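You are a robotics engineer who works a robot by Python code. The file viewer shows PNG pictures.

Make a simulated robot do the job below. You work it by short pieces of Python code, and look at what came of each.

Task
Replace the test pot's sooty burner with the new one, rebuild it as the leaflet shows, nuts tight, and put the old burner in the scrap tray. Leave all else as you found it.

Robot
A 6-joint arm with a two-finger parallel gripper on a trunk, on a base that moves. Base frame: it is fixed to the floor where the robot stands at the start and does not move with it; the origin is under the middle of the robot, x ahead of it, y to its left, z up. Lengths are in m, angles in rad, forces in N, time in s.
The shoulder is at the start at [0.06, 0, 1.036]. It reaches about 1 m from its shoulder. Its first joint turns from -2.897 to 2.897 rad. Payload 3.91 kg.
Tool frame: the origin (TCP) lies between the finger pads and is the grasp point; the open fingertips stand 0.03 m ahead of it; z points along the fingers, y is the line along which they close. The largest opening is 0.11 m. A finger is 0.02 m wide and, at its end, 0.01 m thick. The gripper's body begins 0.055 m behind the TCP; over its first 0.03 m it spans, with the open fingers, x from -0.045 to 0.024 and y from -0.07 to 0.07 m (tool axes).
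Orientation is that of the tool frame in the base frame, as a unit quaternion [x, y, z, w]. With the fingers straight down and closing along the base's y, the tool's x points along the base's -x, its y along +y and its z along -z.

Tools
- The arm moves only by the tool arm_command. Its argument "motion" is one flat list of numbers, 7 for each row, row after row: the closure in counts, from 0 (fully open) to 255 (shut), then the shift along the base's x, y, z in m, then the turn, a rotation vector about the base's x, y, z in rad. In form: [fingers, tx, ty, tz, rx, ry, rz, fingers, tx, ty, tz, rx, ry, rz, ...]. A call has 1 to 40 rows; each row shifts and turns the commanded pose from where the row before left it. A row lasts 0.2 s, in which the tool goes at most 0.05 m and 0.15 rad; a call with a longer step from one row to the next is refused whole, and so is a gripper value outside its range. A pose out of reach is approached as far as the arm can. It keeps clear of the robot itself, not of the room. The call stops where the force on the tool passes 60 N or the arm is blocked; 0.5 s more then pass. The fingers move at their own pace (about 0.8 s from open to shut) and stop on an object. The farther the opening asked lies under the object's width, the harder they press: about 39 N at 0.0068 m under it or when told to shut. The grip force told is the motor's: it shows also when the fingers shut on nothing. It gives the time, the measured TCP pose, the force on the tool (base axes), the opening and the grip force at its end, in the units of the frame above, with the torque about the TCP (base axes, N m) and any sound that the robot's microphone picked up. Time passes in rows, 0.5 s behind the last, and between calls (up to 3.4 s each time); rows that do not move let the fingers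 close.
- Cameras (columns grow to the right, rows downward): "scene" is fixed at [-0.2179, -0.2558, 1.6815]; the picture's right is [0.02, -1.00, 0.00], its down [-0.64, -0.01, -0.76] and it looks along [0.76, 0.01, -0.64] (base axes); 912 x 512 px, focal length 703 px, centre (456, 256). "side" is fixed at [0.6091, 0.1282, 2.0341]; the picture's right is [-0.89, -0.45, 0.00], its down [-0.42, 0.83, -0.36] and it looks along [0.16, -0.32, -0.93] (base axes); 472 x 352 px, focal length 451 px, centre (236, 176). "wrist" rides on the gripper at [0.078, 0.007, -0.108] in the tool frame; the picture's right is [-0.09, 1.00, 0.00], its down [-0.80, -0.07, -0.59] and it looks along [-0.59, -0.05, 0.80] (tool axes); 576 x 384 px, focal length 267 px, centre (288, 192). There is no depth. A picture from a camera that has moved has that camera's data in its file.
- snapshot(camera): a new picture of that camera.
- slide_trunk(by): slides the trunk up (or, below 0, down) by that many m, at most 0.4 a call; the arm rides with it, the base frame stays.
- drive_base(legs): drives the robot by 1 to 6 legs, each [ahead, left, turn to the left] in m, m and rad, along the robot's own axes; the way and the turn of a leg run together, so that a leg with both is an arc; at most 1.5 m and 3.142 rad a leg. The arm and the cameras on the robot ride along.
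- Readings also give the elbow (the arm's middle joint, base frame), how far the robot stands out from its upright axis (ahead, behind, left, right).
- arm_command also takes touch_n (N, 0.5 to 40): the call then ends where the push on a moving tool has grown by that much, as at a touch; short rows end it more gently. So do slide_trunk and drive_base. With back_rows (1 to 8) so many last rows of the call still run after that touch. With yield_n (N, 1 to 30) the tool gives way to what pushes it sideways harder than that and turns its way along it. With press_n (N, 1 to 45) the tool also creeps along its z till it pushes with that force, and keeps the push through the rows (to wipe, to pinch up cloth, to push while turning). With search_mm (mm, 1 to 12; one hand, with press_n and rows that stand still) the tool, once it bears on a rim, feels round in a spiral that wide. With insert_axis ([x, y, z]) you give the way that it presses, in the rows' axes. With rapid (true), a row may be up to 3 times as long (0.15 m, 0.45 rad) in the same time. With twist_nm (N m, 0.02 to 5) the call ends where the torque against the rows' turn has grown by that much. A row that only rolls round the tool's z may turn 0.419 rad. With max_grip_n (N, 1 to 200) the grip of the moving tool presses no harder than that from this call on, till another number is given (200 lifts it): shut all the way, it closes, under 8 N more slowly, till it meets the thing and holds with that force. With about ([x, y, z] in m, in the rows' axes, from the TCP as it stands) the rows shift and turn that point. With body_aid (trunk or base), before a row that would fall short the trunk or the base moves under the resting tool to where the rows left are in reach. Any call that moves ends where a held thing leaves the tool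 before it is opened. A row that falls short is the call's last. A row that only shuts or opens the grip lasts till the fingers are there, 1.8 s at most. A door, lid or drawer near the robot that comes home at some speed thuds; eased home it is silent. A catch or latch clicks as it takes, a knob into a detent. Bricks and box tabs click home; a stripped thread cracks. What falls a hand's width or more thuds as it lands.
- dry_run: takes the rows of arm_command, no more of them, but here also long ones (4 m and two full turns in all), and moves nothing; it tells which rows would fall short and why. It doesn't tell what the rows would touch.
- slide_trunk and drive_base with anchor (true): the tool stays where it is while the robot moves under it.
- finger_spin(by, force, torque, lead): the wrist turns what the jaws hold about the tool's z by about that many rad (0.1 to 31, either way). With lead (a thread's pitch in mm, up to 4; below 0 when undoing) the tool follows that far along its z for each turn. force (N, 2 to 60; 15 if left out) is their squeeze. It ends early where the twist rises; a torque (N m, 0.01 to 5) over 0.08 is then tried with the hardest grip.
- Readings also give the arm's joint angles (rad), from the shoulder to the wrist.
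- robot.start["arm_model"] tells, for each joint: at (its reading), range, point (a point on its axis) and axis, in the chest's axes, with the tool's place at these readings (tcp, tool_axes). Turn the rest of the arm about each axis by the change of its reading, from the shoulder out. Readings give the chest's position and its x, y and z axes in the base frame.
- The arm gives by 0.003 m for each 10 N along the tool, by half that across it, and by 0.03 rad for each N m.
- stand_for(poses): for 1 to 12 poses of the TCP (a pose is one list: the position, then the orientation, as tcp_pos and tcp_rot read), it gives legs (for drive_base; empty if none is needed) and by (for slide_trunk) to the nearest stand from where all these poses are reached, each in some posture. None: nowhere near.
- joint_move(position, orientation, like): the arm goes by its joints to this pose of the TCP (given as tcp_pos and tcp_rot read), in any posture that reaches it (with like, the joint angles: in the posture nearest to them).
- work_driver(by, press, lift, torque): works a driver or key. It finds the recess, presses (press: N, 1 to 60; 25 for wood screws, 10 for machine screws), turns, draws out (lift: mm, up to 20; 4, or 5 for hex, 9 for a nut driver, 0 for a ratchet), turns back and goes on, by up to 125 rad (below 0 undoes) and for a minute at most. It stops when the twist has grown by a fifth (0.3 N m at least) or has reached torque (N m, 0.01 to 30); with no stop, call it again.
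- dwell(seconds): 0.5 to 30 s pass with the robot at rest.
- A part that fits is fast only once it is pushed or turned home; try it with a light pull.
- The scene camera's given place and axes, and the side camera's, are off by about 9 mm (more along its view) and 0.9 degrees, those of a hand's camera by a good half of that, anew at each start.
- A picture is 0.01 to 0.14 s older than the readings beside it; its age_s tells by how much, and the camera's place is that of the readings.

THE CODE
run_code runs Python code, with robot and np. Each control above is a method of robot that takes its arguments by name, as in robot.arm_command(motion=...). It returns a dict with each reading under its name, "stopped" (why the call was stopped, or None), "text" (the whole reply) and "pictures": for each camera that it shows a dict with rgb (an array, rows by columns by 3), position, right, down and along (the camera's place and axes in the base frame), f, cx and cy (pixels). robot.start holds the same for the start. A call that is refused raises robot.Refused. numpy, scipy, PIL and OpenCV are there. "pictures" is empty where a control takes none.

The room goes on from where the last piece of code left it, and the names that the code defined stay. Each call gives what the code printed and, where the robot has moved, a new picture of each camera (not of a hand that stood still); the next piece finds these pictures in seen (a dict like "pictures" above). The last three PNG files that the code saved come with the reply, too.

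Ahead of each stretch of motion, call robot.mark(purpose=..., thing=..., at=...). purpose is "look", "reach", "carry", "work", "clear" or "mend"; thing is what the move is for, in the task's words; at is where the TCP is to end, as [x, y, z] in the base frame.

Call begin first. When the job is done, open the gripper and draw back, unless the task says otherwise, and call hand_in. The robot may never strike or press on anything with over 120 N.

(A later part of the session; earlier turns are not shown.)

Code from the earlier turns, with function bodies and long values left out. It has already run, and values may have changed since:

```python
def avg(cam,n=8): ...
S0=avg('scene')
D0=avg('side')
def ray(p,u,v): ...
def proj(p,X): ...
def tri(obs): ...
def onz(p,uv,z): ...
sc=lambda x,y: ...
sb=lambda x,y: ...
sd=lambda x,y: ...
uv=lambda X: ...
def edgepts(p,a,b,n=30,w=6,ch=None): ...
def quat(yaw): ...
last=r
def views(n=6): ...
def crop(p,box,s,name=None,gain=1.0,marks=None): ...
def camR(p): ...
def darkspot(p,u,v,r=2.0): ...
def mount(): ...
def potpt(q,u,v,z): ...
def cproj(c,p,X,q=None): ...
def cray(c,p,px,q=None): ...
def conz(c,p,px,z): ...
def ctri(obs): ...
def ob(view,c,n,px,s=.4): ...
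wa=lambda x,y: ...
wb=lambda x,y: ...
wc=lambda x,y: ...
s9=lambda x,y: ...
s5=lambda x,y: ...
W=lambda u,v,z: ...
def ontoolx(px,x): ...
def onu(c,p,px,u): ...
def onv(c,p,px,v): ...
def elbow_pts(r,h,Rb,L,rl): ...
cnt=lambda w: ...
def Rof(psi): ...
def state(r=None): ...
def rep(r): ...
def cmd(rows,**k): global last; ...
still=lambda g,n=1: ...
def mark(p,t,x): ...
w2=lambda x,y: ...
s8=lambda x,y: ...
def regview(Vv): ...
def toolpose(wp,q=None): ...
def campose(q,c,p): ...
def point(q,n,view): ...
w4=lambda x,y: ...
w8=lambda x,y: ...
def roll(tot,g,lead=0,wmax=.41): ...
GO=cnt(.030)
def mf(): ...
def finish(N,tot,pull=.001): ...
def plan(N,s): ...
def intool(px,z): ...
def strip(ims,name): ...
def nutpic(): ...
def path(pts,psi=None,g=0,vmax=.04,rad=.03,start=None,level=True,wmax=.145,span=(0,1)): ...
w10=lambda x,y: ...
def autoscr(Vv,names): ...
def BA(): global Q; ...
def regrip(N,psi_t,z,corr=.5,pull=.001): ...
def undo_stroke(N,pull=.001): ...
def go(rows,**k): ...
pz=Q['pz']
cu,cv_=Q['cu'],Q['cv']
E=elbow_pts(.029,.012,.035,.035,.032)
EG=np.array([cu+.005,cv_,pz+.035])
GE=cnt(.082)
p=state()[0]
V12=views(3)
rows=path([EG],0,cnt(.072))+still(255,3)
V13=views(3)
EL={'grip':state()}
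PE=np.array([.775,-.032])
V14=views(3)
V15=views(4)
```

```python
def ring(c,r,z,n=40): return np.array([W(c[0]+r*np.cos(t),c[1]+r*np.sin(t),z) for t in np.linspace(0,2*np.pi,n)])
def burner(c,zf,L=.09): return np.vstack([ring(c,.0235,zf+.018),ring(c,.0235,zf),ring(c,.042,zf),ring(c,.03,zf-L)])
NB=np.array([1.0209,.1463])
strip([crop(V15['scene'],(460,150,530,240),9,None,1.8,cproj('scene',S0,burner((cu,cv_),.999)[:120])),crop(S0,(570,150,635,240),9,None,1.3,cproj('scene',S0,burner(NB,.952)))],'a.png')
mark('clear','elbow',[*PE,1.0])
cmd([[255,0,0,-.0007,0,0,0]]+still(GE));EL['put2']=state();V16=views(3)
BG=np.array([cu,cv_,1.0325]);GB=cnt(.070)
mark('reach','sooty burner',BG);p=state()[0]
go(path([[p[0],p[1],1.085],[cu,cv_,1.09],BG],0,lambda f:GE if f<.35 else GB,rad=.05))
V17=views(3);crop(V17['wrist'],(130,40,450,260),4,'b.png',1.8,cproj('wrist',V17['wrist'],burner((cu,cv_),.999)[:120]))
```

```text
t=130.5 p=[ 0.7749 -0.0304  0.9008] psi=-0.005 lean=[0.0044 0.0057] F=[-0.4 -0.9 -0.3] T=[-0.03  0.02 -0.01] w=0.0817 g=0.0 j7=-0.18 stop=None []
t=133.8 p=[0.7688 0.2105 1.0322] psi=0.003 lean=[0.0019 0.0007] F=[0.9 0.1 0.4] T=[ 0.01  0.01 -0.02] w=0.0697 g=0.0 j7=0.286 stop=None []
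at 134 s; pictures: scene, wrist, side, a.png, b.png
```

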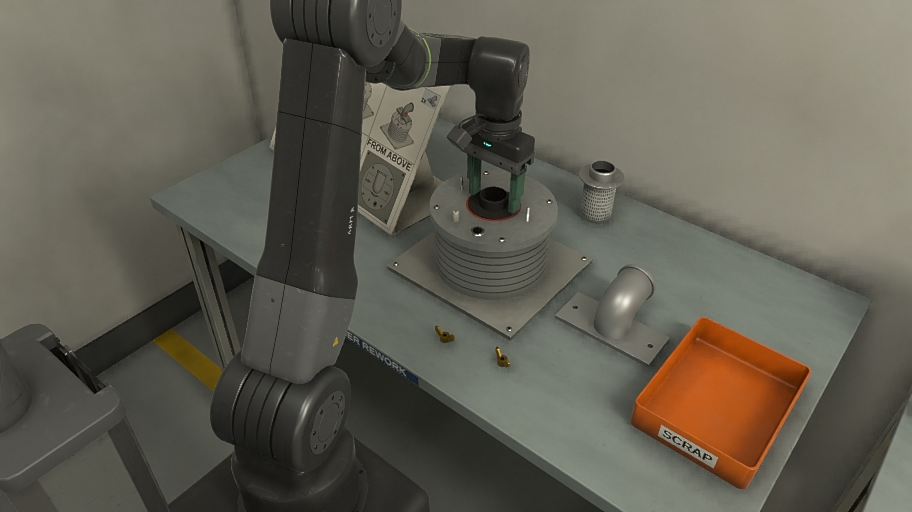

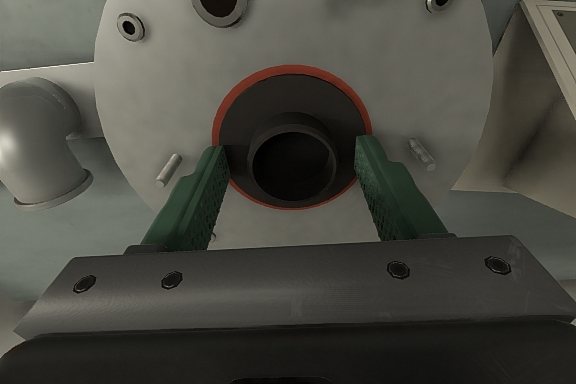

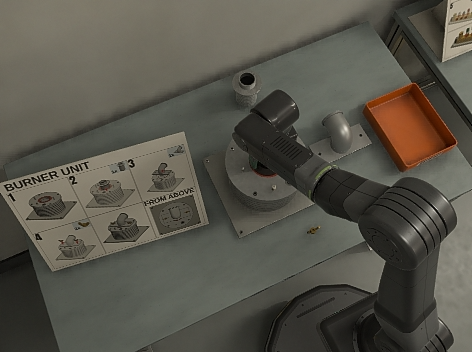

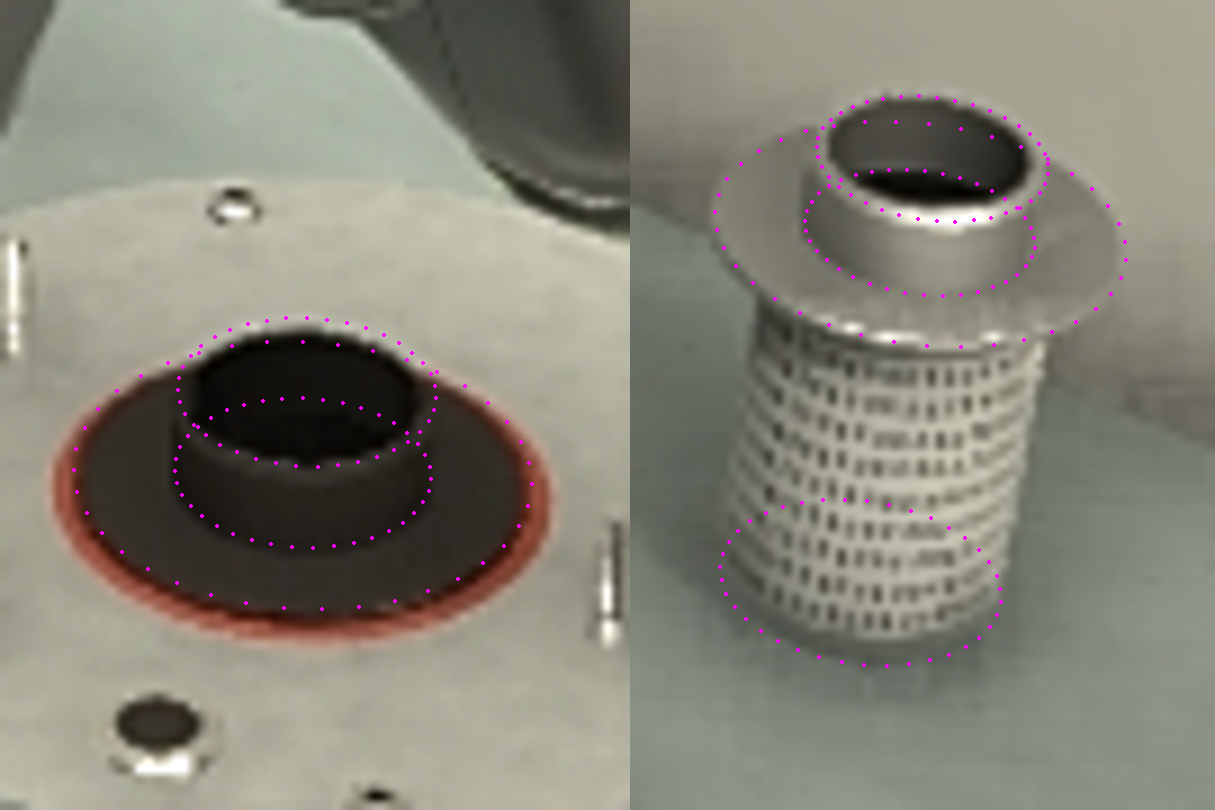

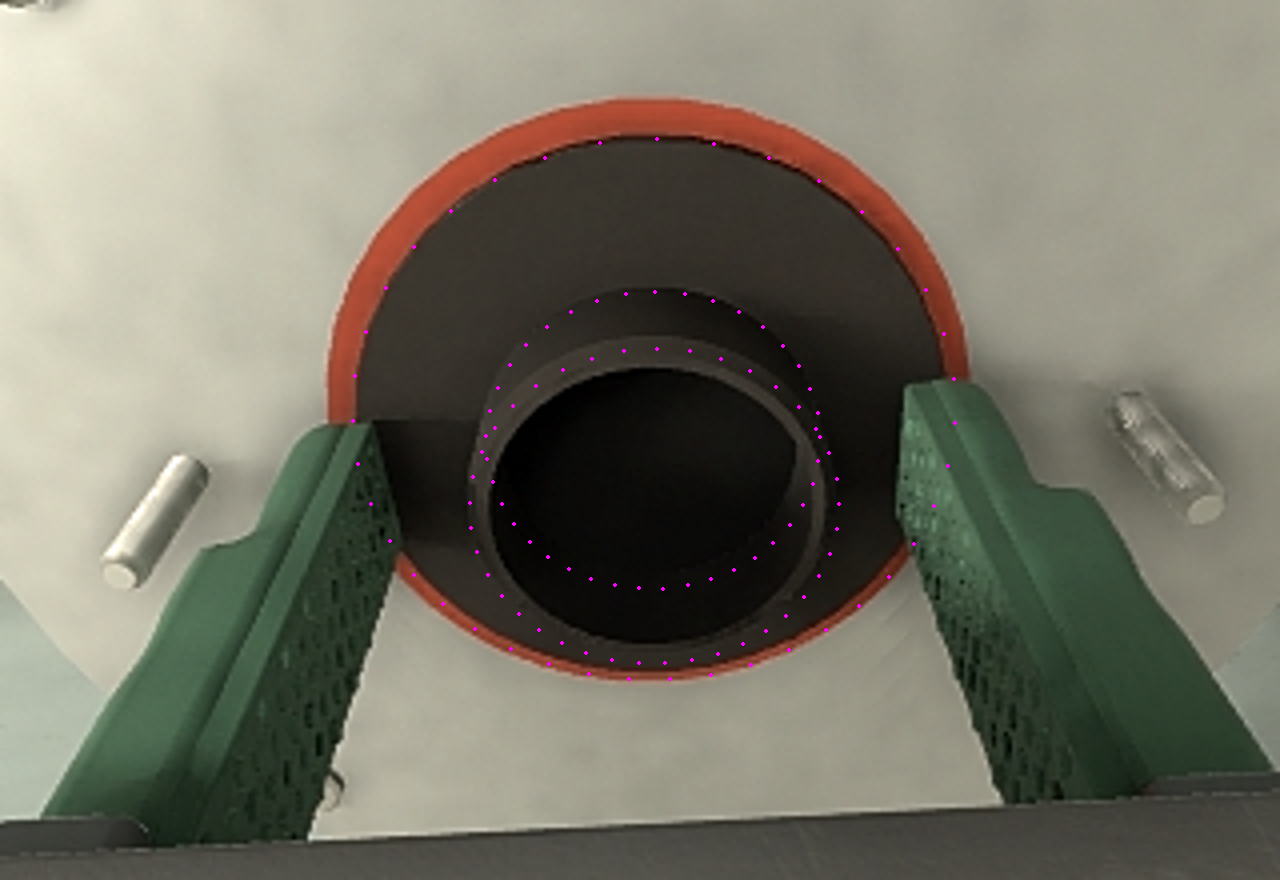

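```python
cmd([[255,*W(0,.0012,0),0,0,0]]+still(255,3));V18=views(3);OB={'grip':state()}
PT=np.array([.733,-.228])
if np.linalg.norm(mf())<12:
    mark('carry','sooty burner: to the scrap tray',[*PT,.99])
    cmd([[255,0,0,.002,0,0,0]]+[[255,0,0,.005,0,0,0]]*2,touch_n=14)
    if not last['stopped'] and np.linalg.norm(mf())<8:
        cmd([[255,0,0,x,0,0,0] for x in(.006,.012,.016,.016,.016,.016,.014,.008)])
V19=views(3)
crop(V19['wrist'],(130,20,450,260),4,'a.png',1.6);crop(V19['scene'],(420,90,570,260),6,'b.png',1.6)
```

```text
t=134.9 p=[0.7687 0.2143 1.0324] psi=0.003 lean=[-0.0019 -0.0007] F=[-1.  -0.7  2.9] T=[ 0.05 -0.01 -0.02] w=0.0473 g=39.1 j7=0.288 stop=None ['mean force: [-0.7, 0.77, 1.87]']
t=136.5 p=[0.7692 0.2114 1.0451] psi=0.003 lean=[-0.0038 -0.0013] F=[-1.1  0.3 -3.1] T=[ 0.01 -0.   -0.01] w=0.0473 g=39.2 j7=0.286 stop=None []
t=138.5 p=[0.7699 0.2139 1.1486] psi=0.003 lean=[-0.0038 -0.0013] F=[-0.6 -0.1 -2.3] T=[-0.06 -0.01  0.  ] w=0.0473 g=38.8 j7=0.288 stop=None []
at 139 s; pictures: scene, wrist, side, a.png, b.png
```

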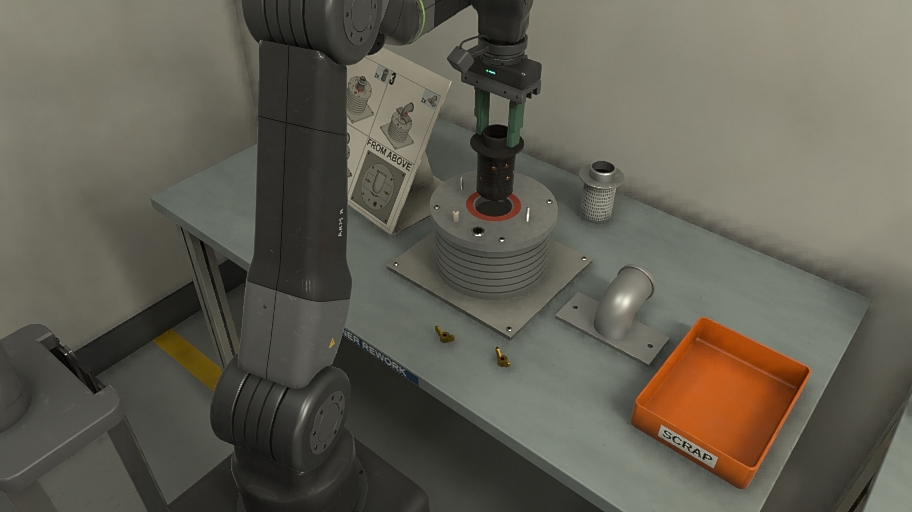

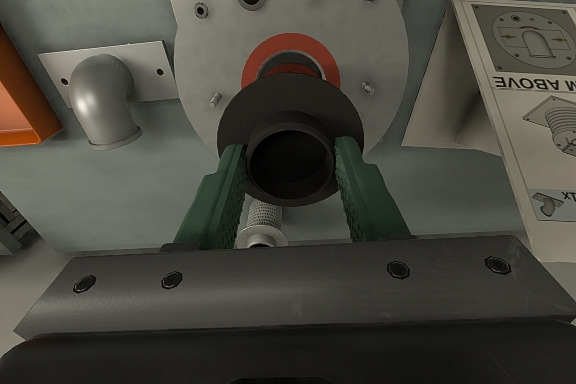

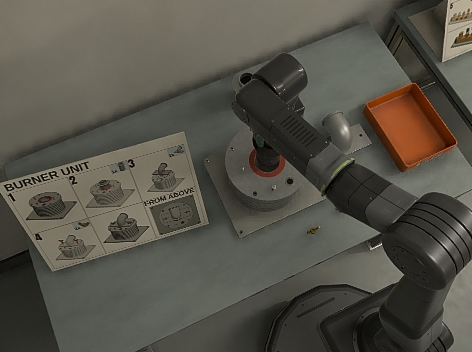

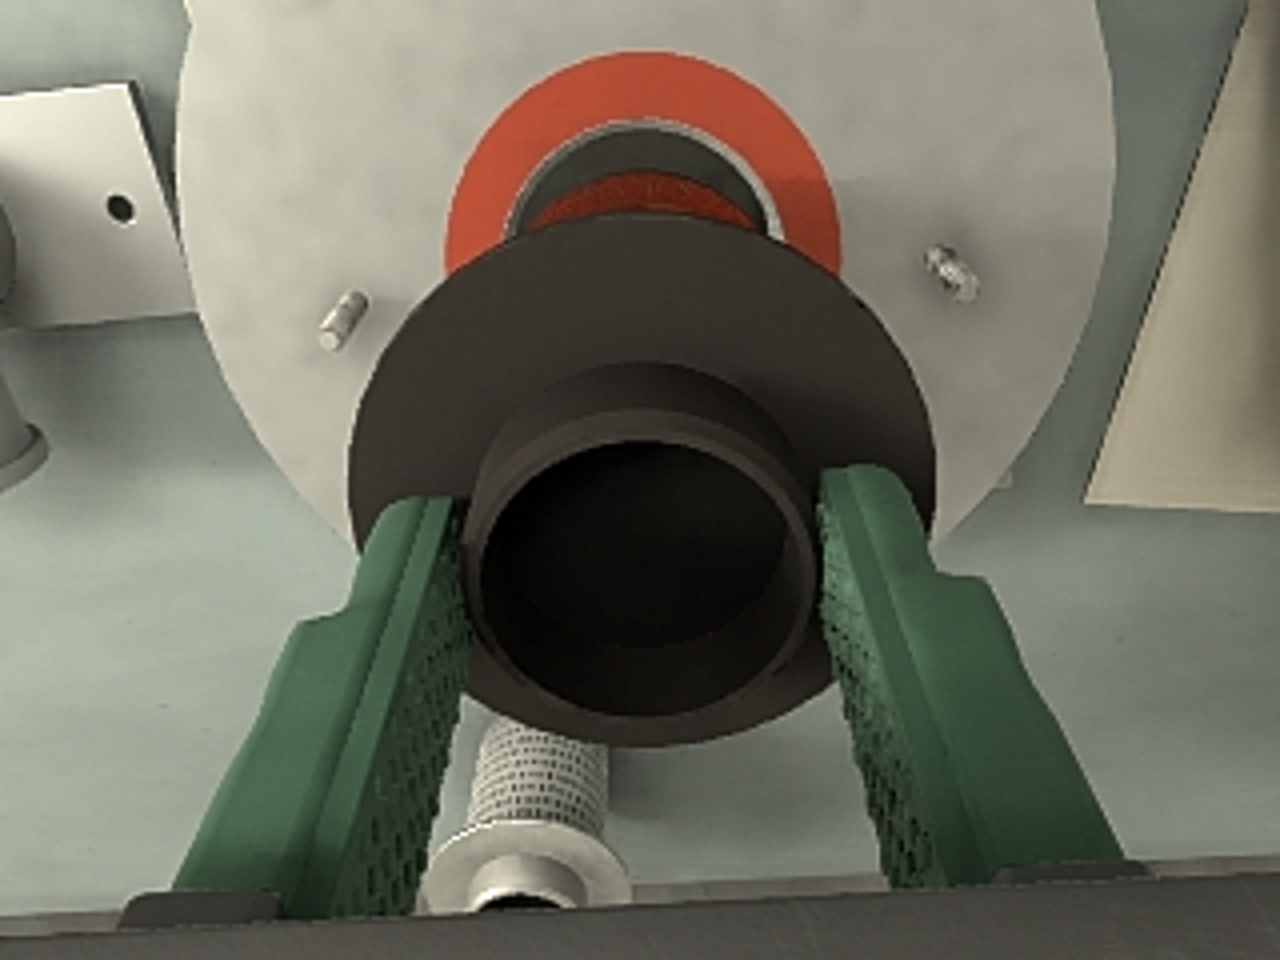

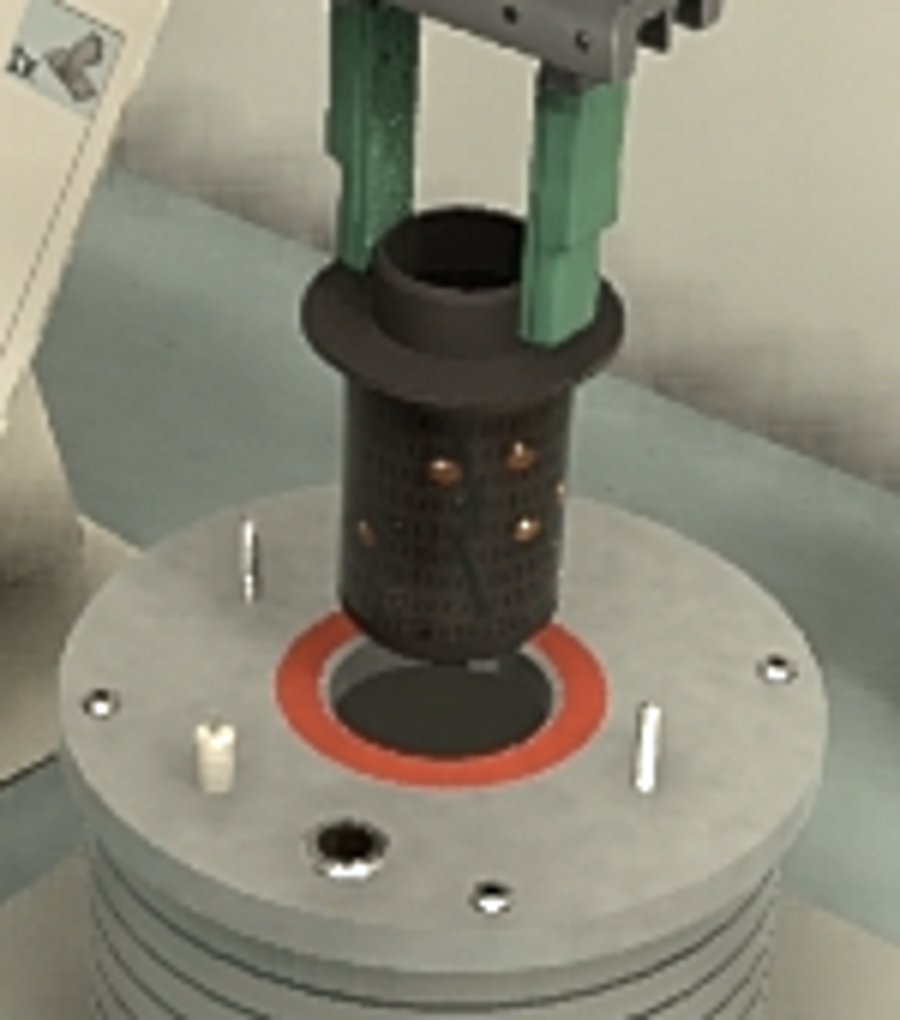

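```python
go(path([[cu,cv_-.005,1.175],[PT[0],PT[1]+.01,1.13],[*PT,1.005]],0,255,rad=.06,vmax=.04))
cmd([[255,0,0,-.004,0,0,0]]*2+[[255,0,0,-.0015,0,0,0]]*14,touch_n=3.5)
V20=views(4)
crop(V20['scene'],(620,230,830,490),4,'a.png',1.3);crop(V20['scene'],(455,170,535,240),12,'b.png',1.4,cproj('scene',S0,ring((cu,cv_),.032,.994)))
crop(V19['wrist'],(220,190,310,260),12,'c.png',1.2,cproj('wrist',V19['wrist'],burner(NB,.952)))
```

```text
t=142.7 p=[ 0.7339 -0.2305  1.0045] psi=0.003 lean=[-0.0044  0.0006] F=[-0.6 -0.2 -0.9] T=[-0.01  0.01 -0.01] w=0.0473 g=38.9 j7=-0.539 stop=None []
t=144.7 p=[ 0.7325 -0.2306  0.9934] psi=0.003 lean=[-0.0044  0.0006] F=[-0.2 -0.4 -2.1] T=[-0.03  0.01 -0.02] w=0.0473 g=38.4 j7=-0.539 stop=stopped in row 7: the force on the tool changed by as much as was asked; the commanded pose now lies on the row's line, as far along as the tool got ["stopped in row 7: the force on the tool changed by as much as was asked; the commanded pose now lies on the row's line, as far along as the tool got"]
at 145 s; pictures: scene, wrist, side, a.png, b.png, c.png
```

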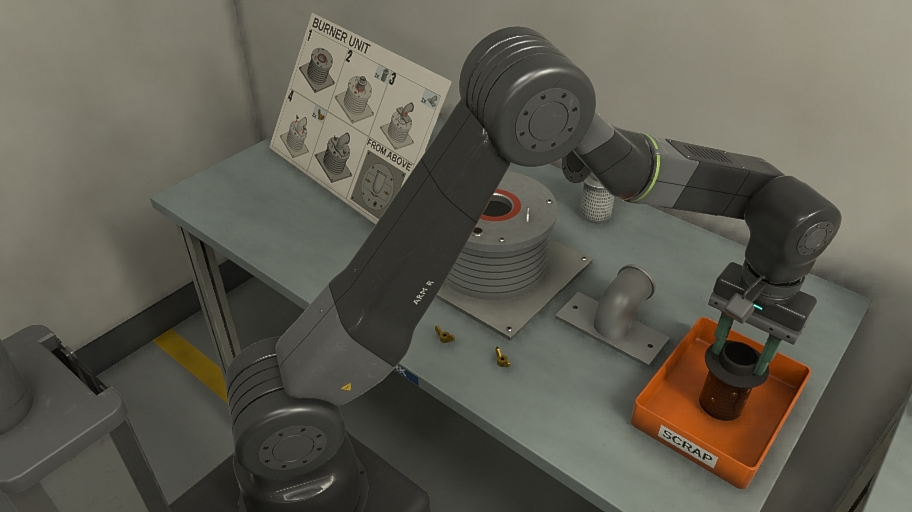

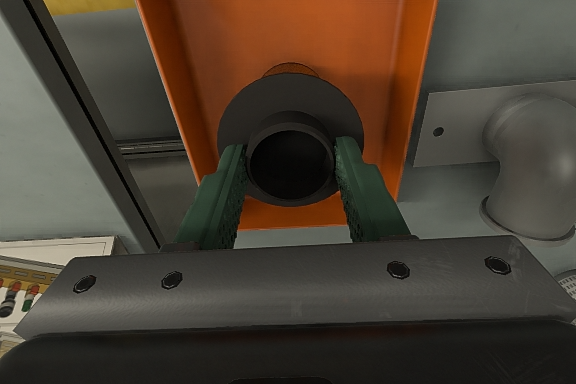

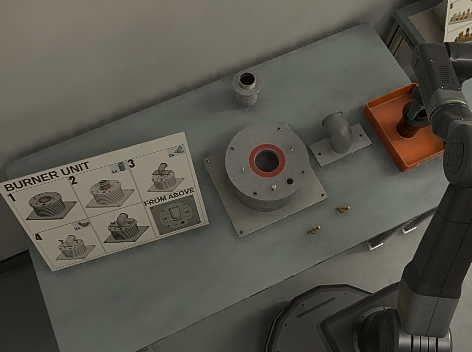

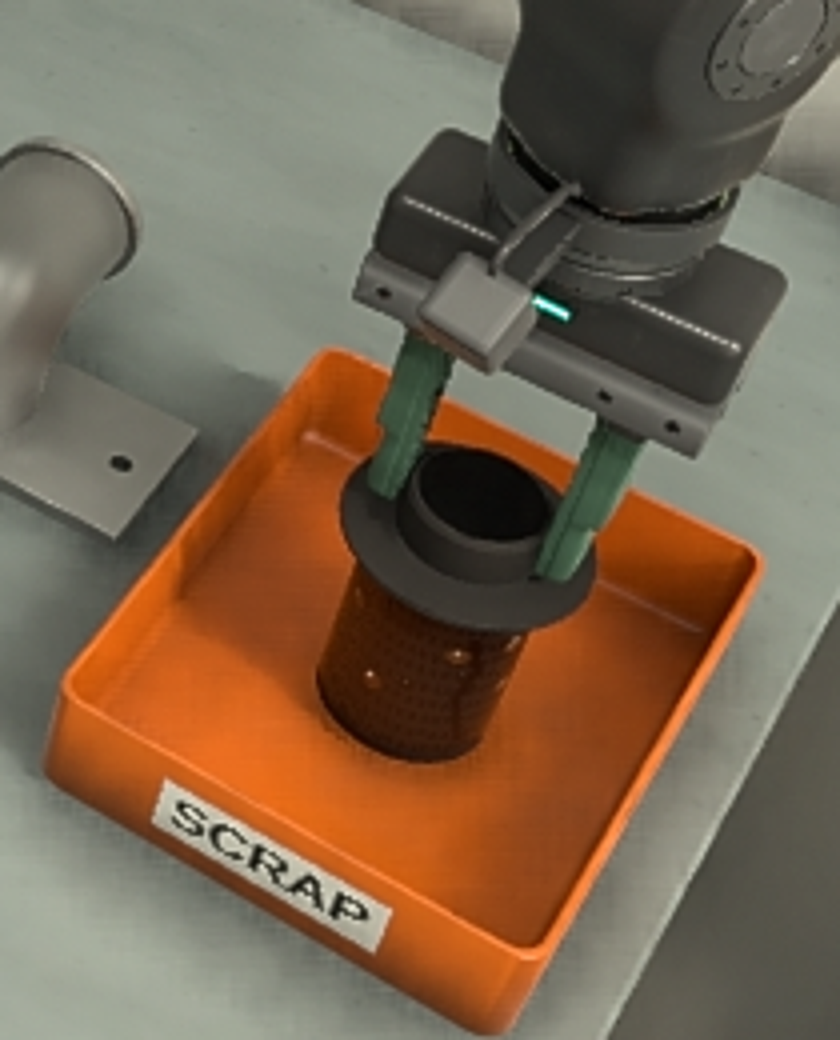

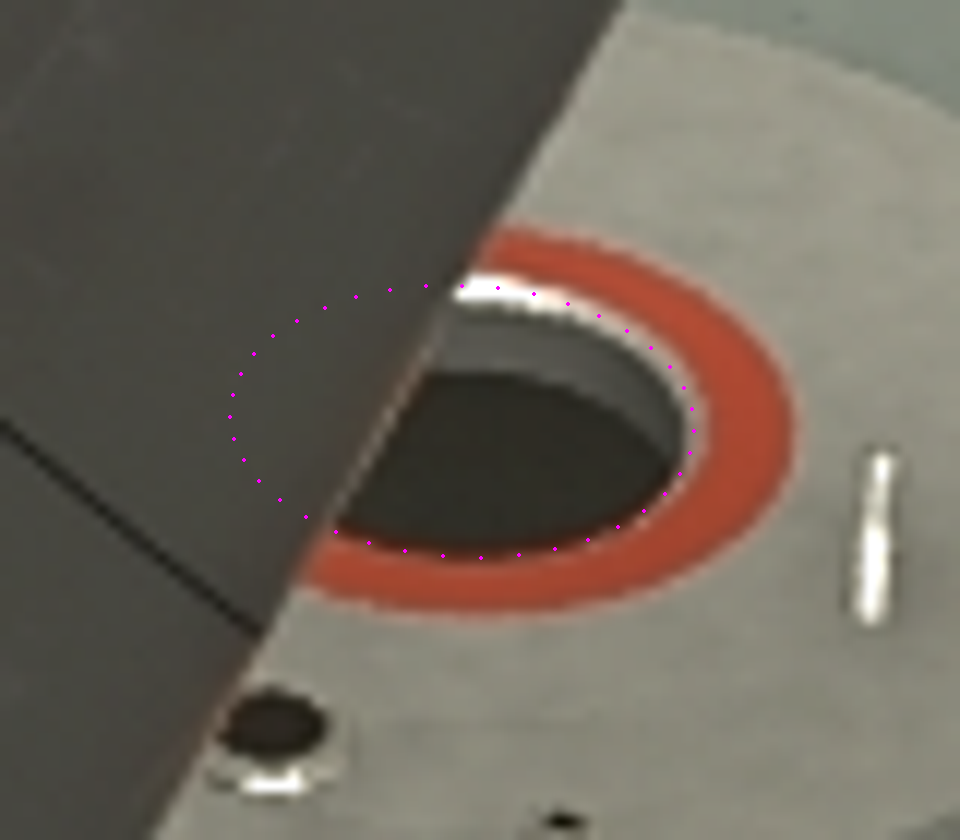

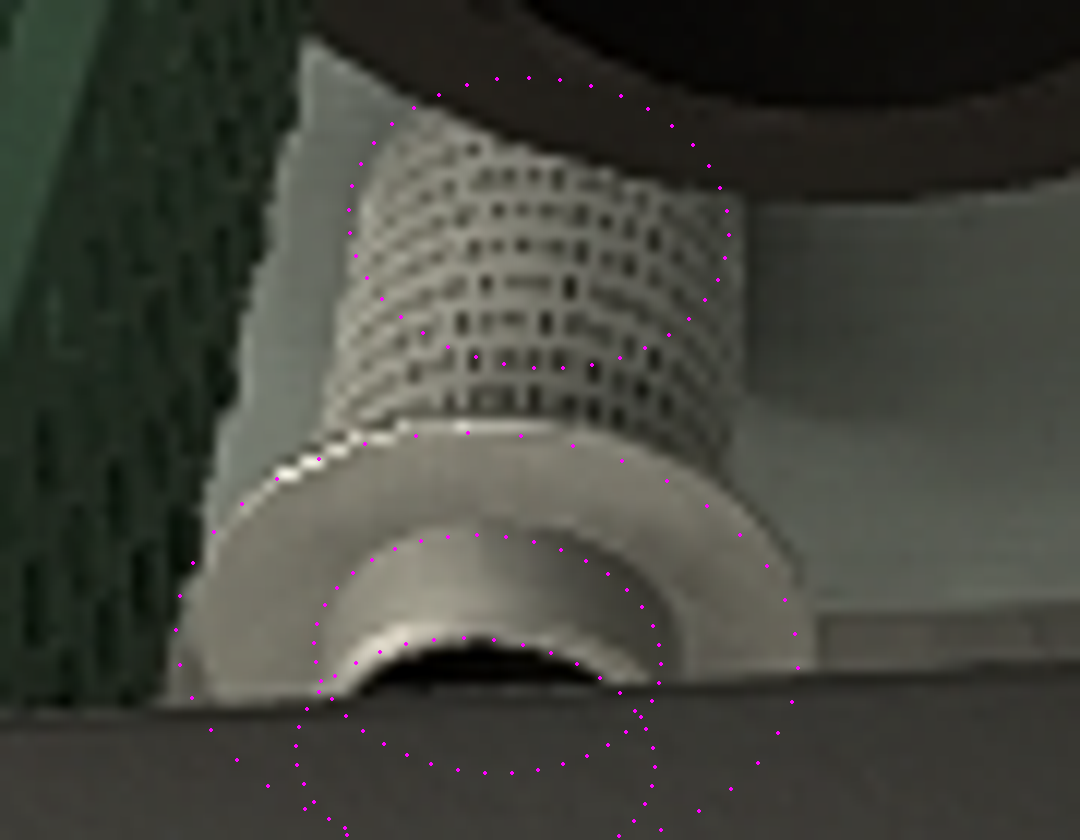

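```python
print('back edge',uv(conz('scene',S0,(700,227),.862)),uv(conz('side',D0,(200,87),.862)))
mark('clear','sooty burner',[*PT,1.05])
cmd([[255,0,0,-.0006,0,0,0]]+still(GB));p=state()[0]
NB=np.array([1.0195,.148]);mark('reach','new burner',[*NB,.989])
go(path([[p[0],p[1],1.07],[NB[0]-.005,NB[1]-.005,1.065],[*NB,1.02]],0,GB,rad=.04))
V21=views(3);crop(V21['wrist'],(130,20,450,260),4,'a.png',1.2,cproj('wrist',V21['wrist'],np.vstack([ring(NB,.024,.971),ring(NB,.042,.955)])))
crop(V21['scene'],(550,100,660,240),7,'b.png',1.3)
```

```text
back edge [ 1.1144 -0.027   0.862 ] [1.118  0.2558 0.862 ]
t=145.5 p=[ 0.7328 -0.231   0.9935] psi=0.003 lean=[0.0044 0.0057] F=[ 0.3  0.3 -0.1] T=[-0.01 -0.02 -0.04] w=0.0693 g=0.0 j7=-0.546 stop=None []
t=150.1 p=[1.0202 0.1491 1.0204] psi=-0.005 lean=[-0.0037 -0.0076] F=[ 0.1  0.6 -0.7] T=[ 0.02  0.   -0.04] w=0.0693 g=0.0 j7=0.12 stop=None []
at 150 s; pictures: scene, wrist, side, a.png, b.png
```

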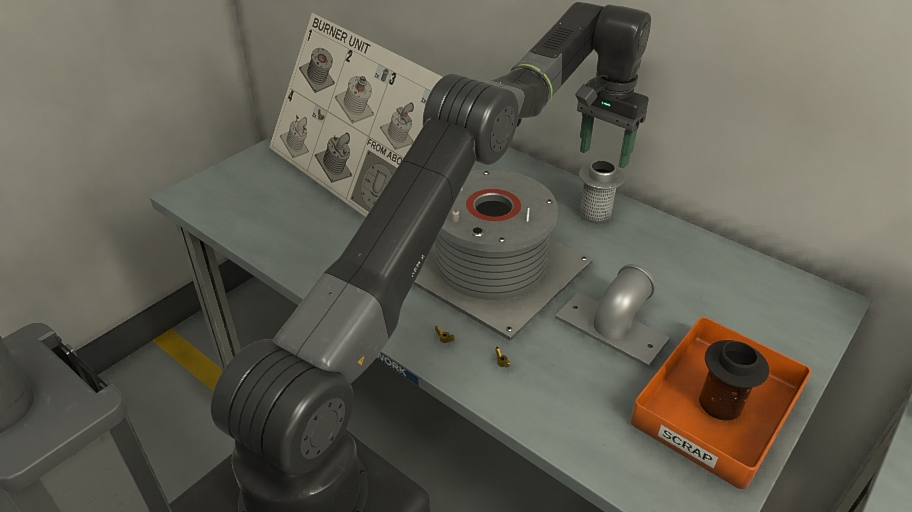

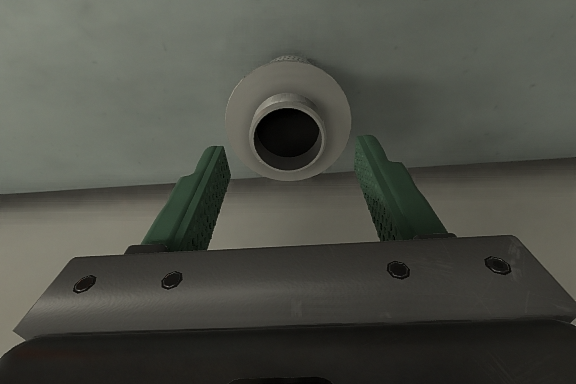

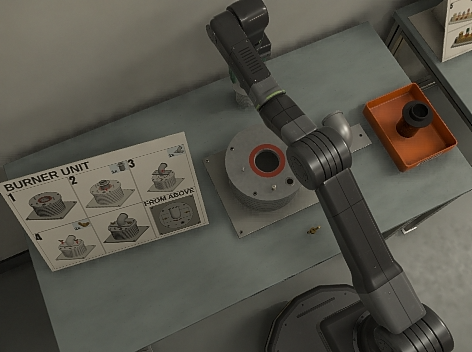

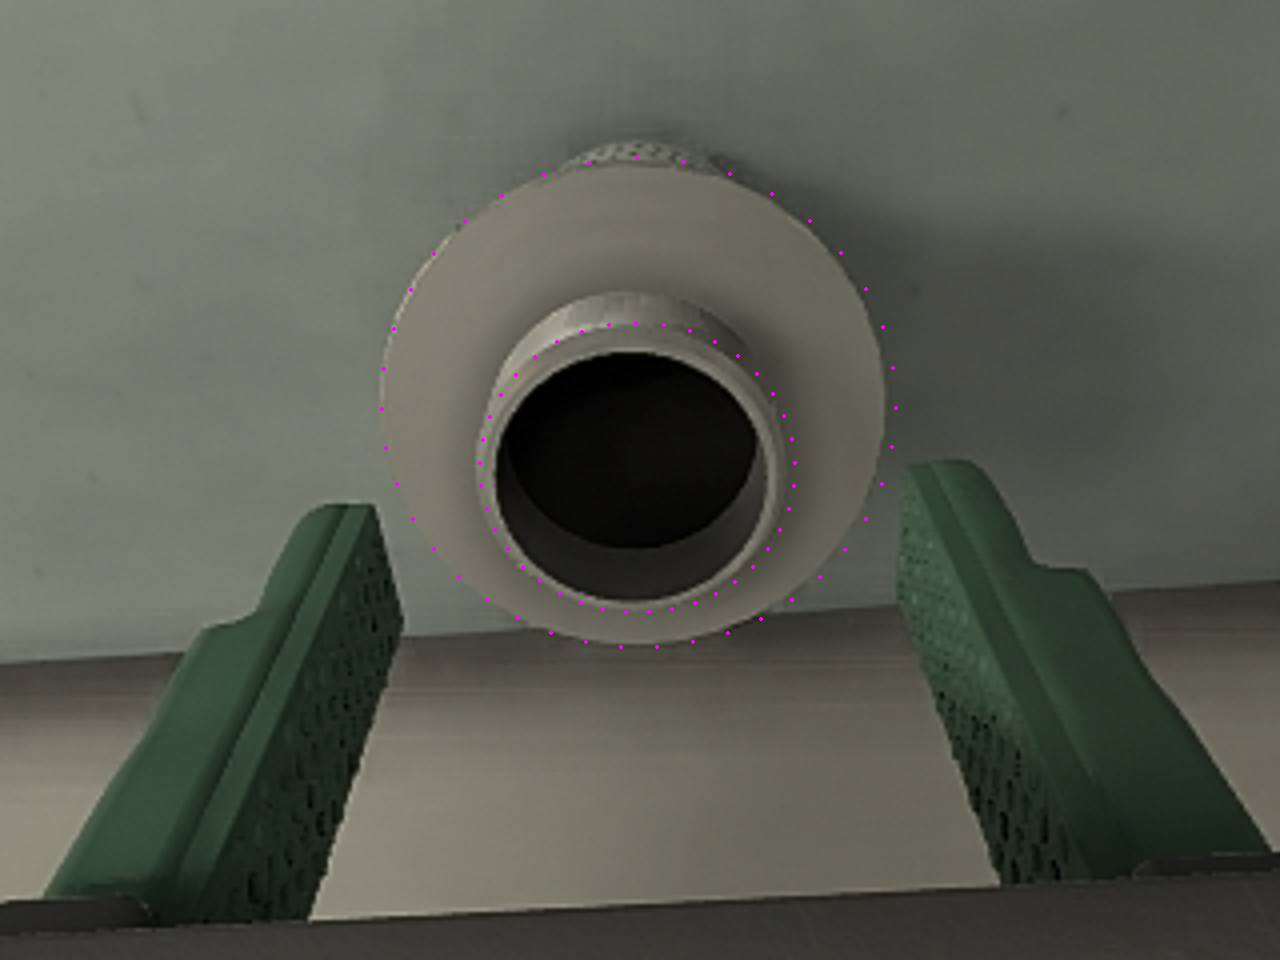

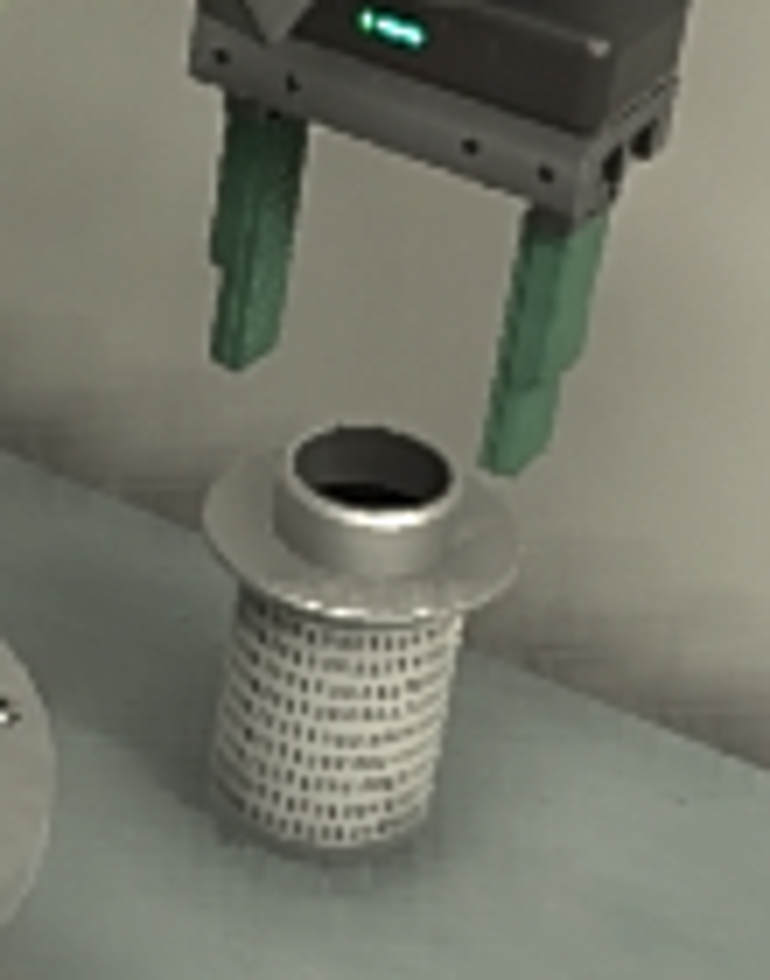

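```python
NB=np.array([1.020,.1473]);Rt,tt=toolpose(V21['wrist'])
cmd(path([[*NB,.9885]],0,cnt(.062),vmax=.012,start=uv(tt)),touch_n=6)
V22=views(2)
if not last['stopped']:
    cmd(still(255,3));V23=views(3)
strip([crop(V18['wrist'],(205,55,375,220),4,None,1.8),crop(V23['wrist'],(205,55,375,220),4,None,1.2)],'a.png')
```

```text
t=151.7 p=[1.0203 0.1451 0.9893] psi=0.005 lean=[-0.0032  0.0031] F=[0.7 0.1 0.3] T=[ 0.    0.   -0.03] w=0.0625 g=0.1 j7=0.106 stop=None []
t=153.1 p=[1.0202 0.1452 0.9898] psi=0.005 lean=[0.0006 0.0044] F=[-0.3  0.8  2.4] T=[ 0.02  0.07 -0.08] w=0.0461 g=39.1 j7=0.106 stop=None ['mean force: [0.0, 0.29, 0.91]']
at 153 s; pictures: scene, wrist, side, a.png
```

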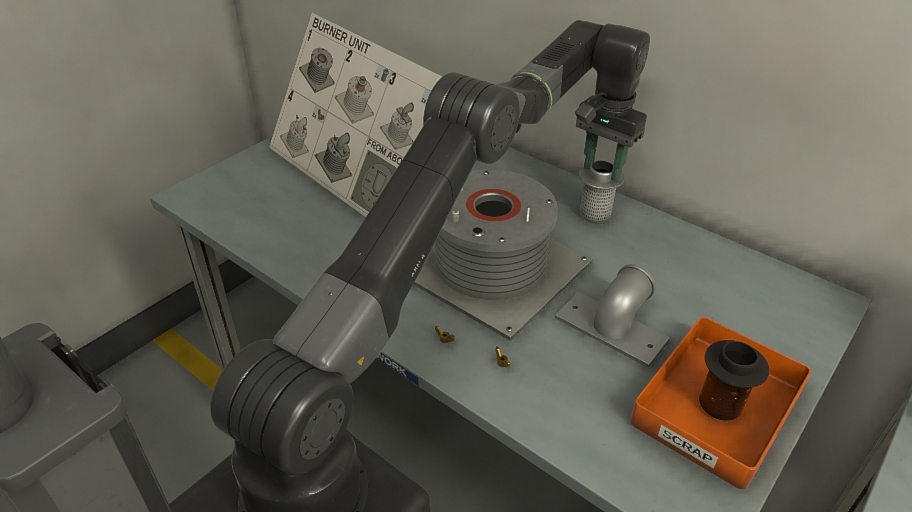

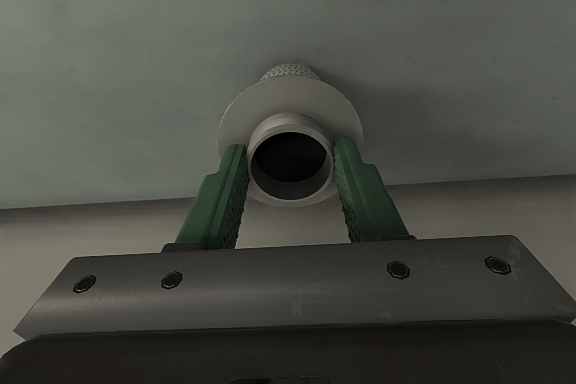

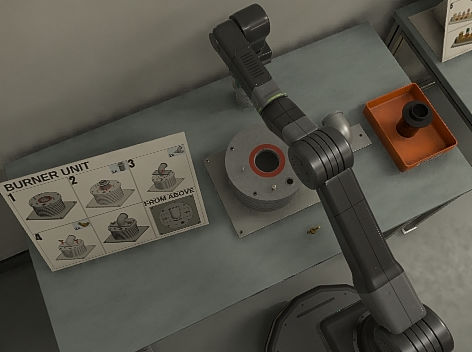

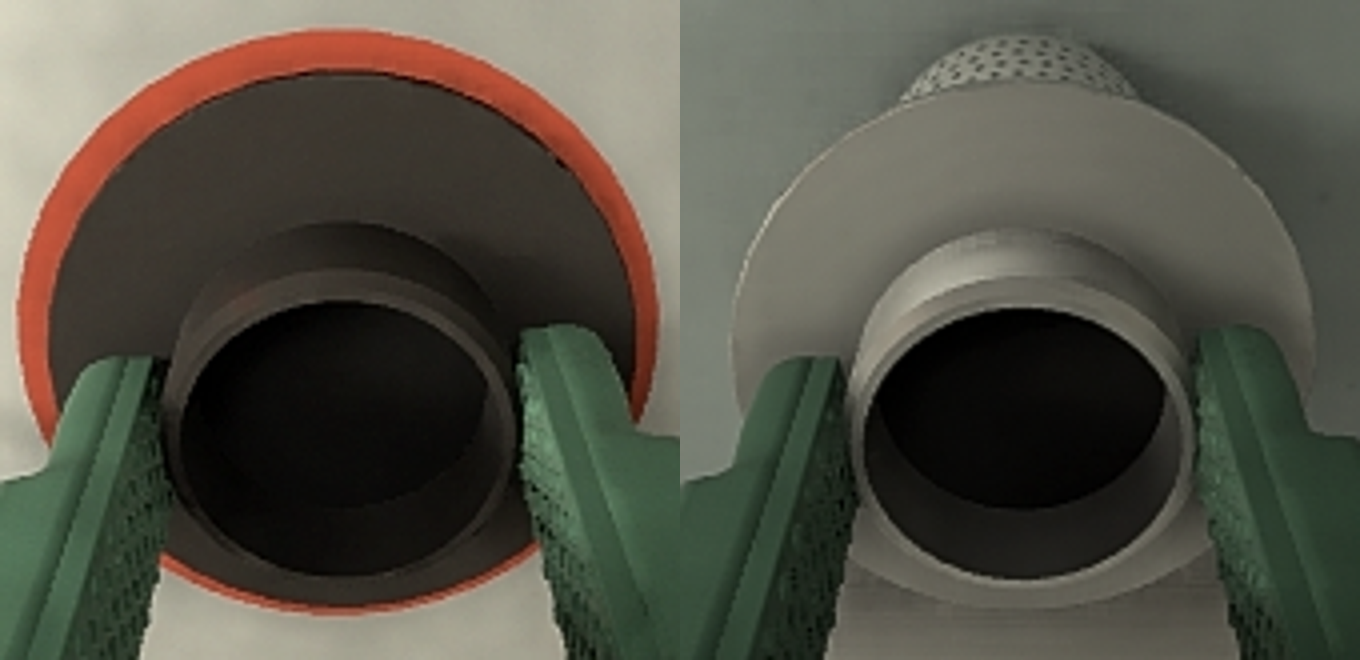

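```python
p=state()[0];mark('carry','new burner: into the pot',[cu,cv_,1.033])
go(path([[p[0],p[1],1.02],[.96,.162,1.165],[cu-.0007,cv_,1.16],[cu-.0007,cv_,1.135]],0,255,rad=.04,vmax=.035))
V24=views(4);Rt,tt=toolpose(V24['wrist']);print(uv(tt),uv(Rt.apply([0,0,1])))
zb=tt[2]-.1275
M=np.vstack([ring((cu,cv_),.03,zb),ring((cu,cv_),.0415,zb+.0935),ring((cu,cv_),.046,.995)])
crop(V24['wrist'],(205,15,375,220),5,'a.png',1.2,cproj('wrist',V24['wrist'],M));crop(V24['scene'],(455,125,535,230),11,'b.png',1.4,cproj('scene',S0,M));crop(V24['side'],(235,115,300,185),13,'c.png',1.4,cproj('side',D0,M))
```

```text
t=156.3 p=[0.769  0.2153 1.1325] psi=-0.003 lean=[-0.0006 -0.0044] F=[-0.2 -0.7 -2.1] T=[-0.01  0.01  0.  ] w=0.0461 g=38.9 j7=0.304 stop=None []
[0.7688 0.2156 1.1327] [-0.0044 -0.0034 -1.    ]
at 156 s; pictures: scene, wrist, side, a.png, b.png, c.png
```

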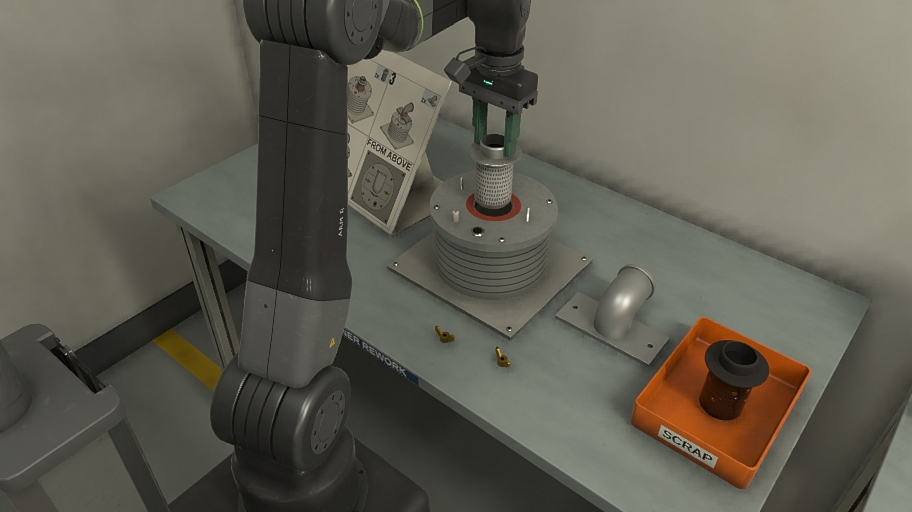

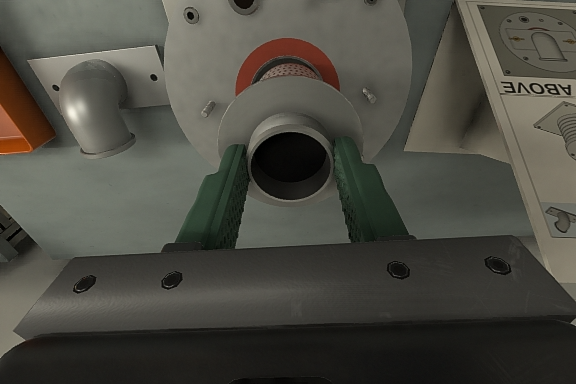

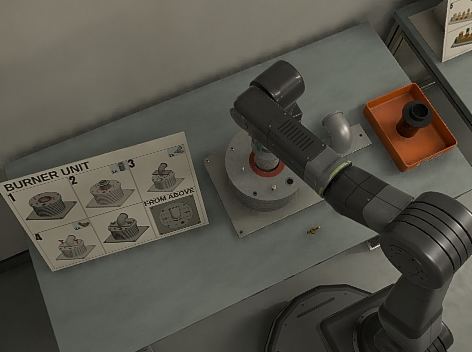

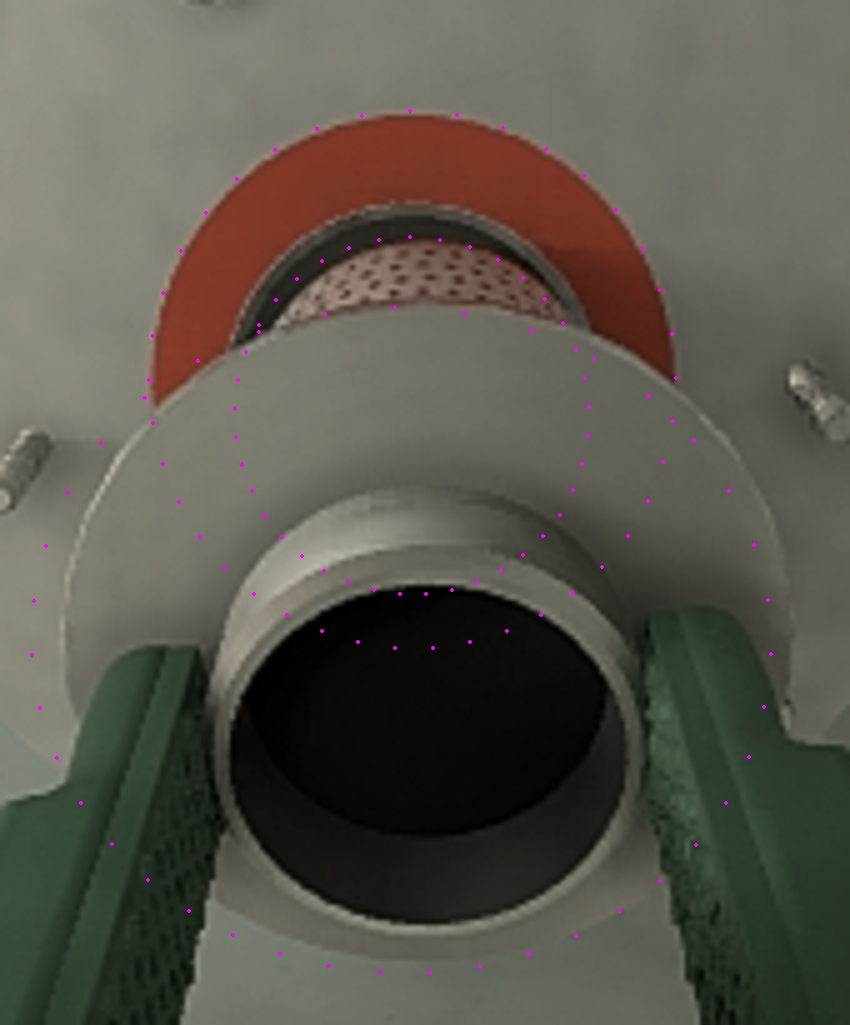

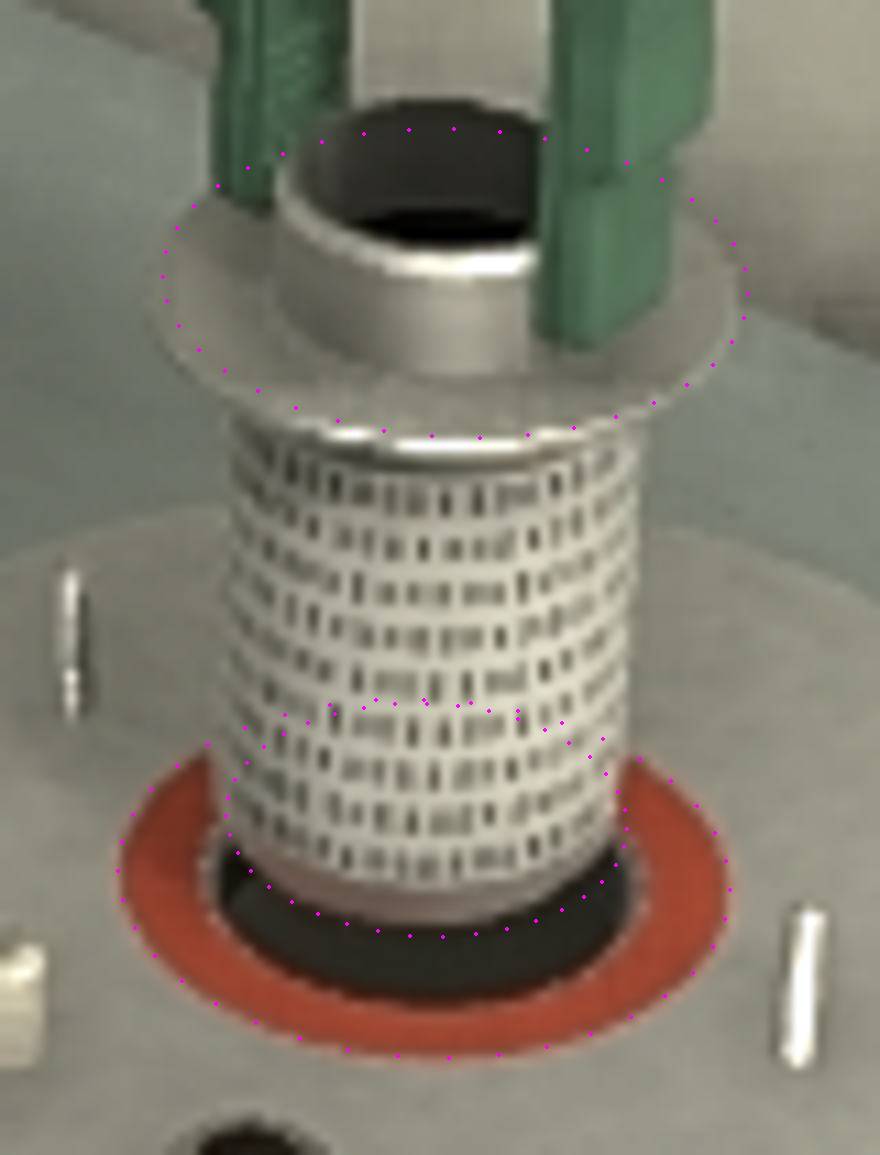

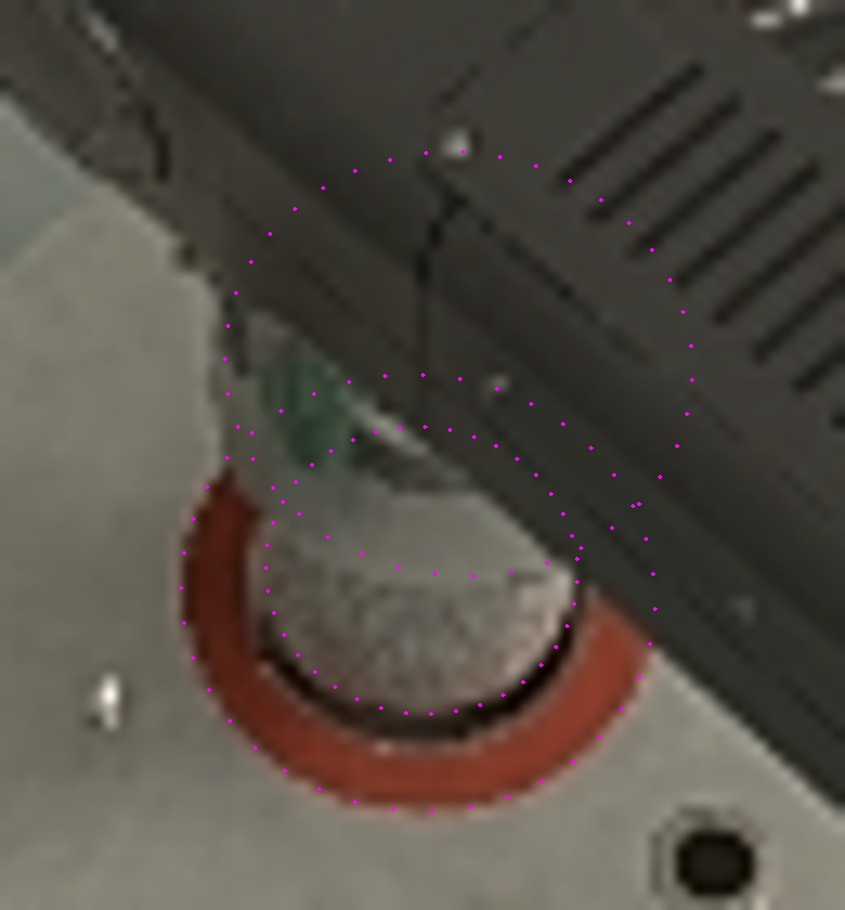

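```python
tilt=np.cross(W(-.0025,-.0035,-1),[0,0,-1])
rows=[[255,*W(-.0002,-.0028,-.003),*tilt]]+[[255,0,0,-.004,0,0,0]]*4+[[255,0,0,-.005,0,0,0]]*15+[[255,0,0,-.0015,0,0,0]]*8
cmd(rows,touch_n=6);V25=views(3)
strip([crop(V18['wrist'],(205,55,375,220),4,None,1.8),crop(V25['wrist'],(205,55,375,220),4,None,1.2)],'a.png');crop(V25['scene'],(455,145,535,240),11,'b.png',1.4)
```

```text
t=162.2 p=[0.7678 0.2123 1.0331] psi=-0.003 lean=[0.005  0.0038] F=[-0.6  0.1  0.3] T=[-0.09  0.05 -0.03] w=0.0461 g=38.8 j7=0.293 stop=stopped in row 27: the force on the tool changed by as much as was asked; the commanded pose now lies on the row's line, as far along as the tool got ["stopped in row 27: the force on the tool changed by as much as was asked; the commanded pose now lies on the row's line, as far along as the tool got"]
at 162 s; pictures: scene, wrist, side, a.png, b.png
```

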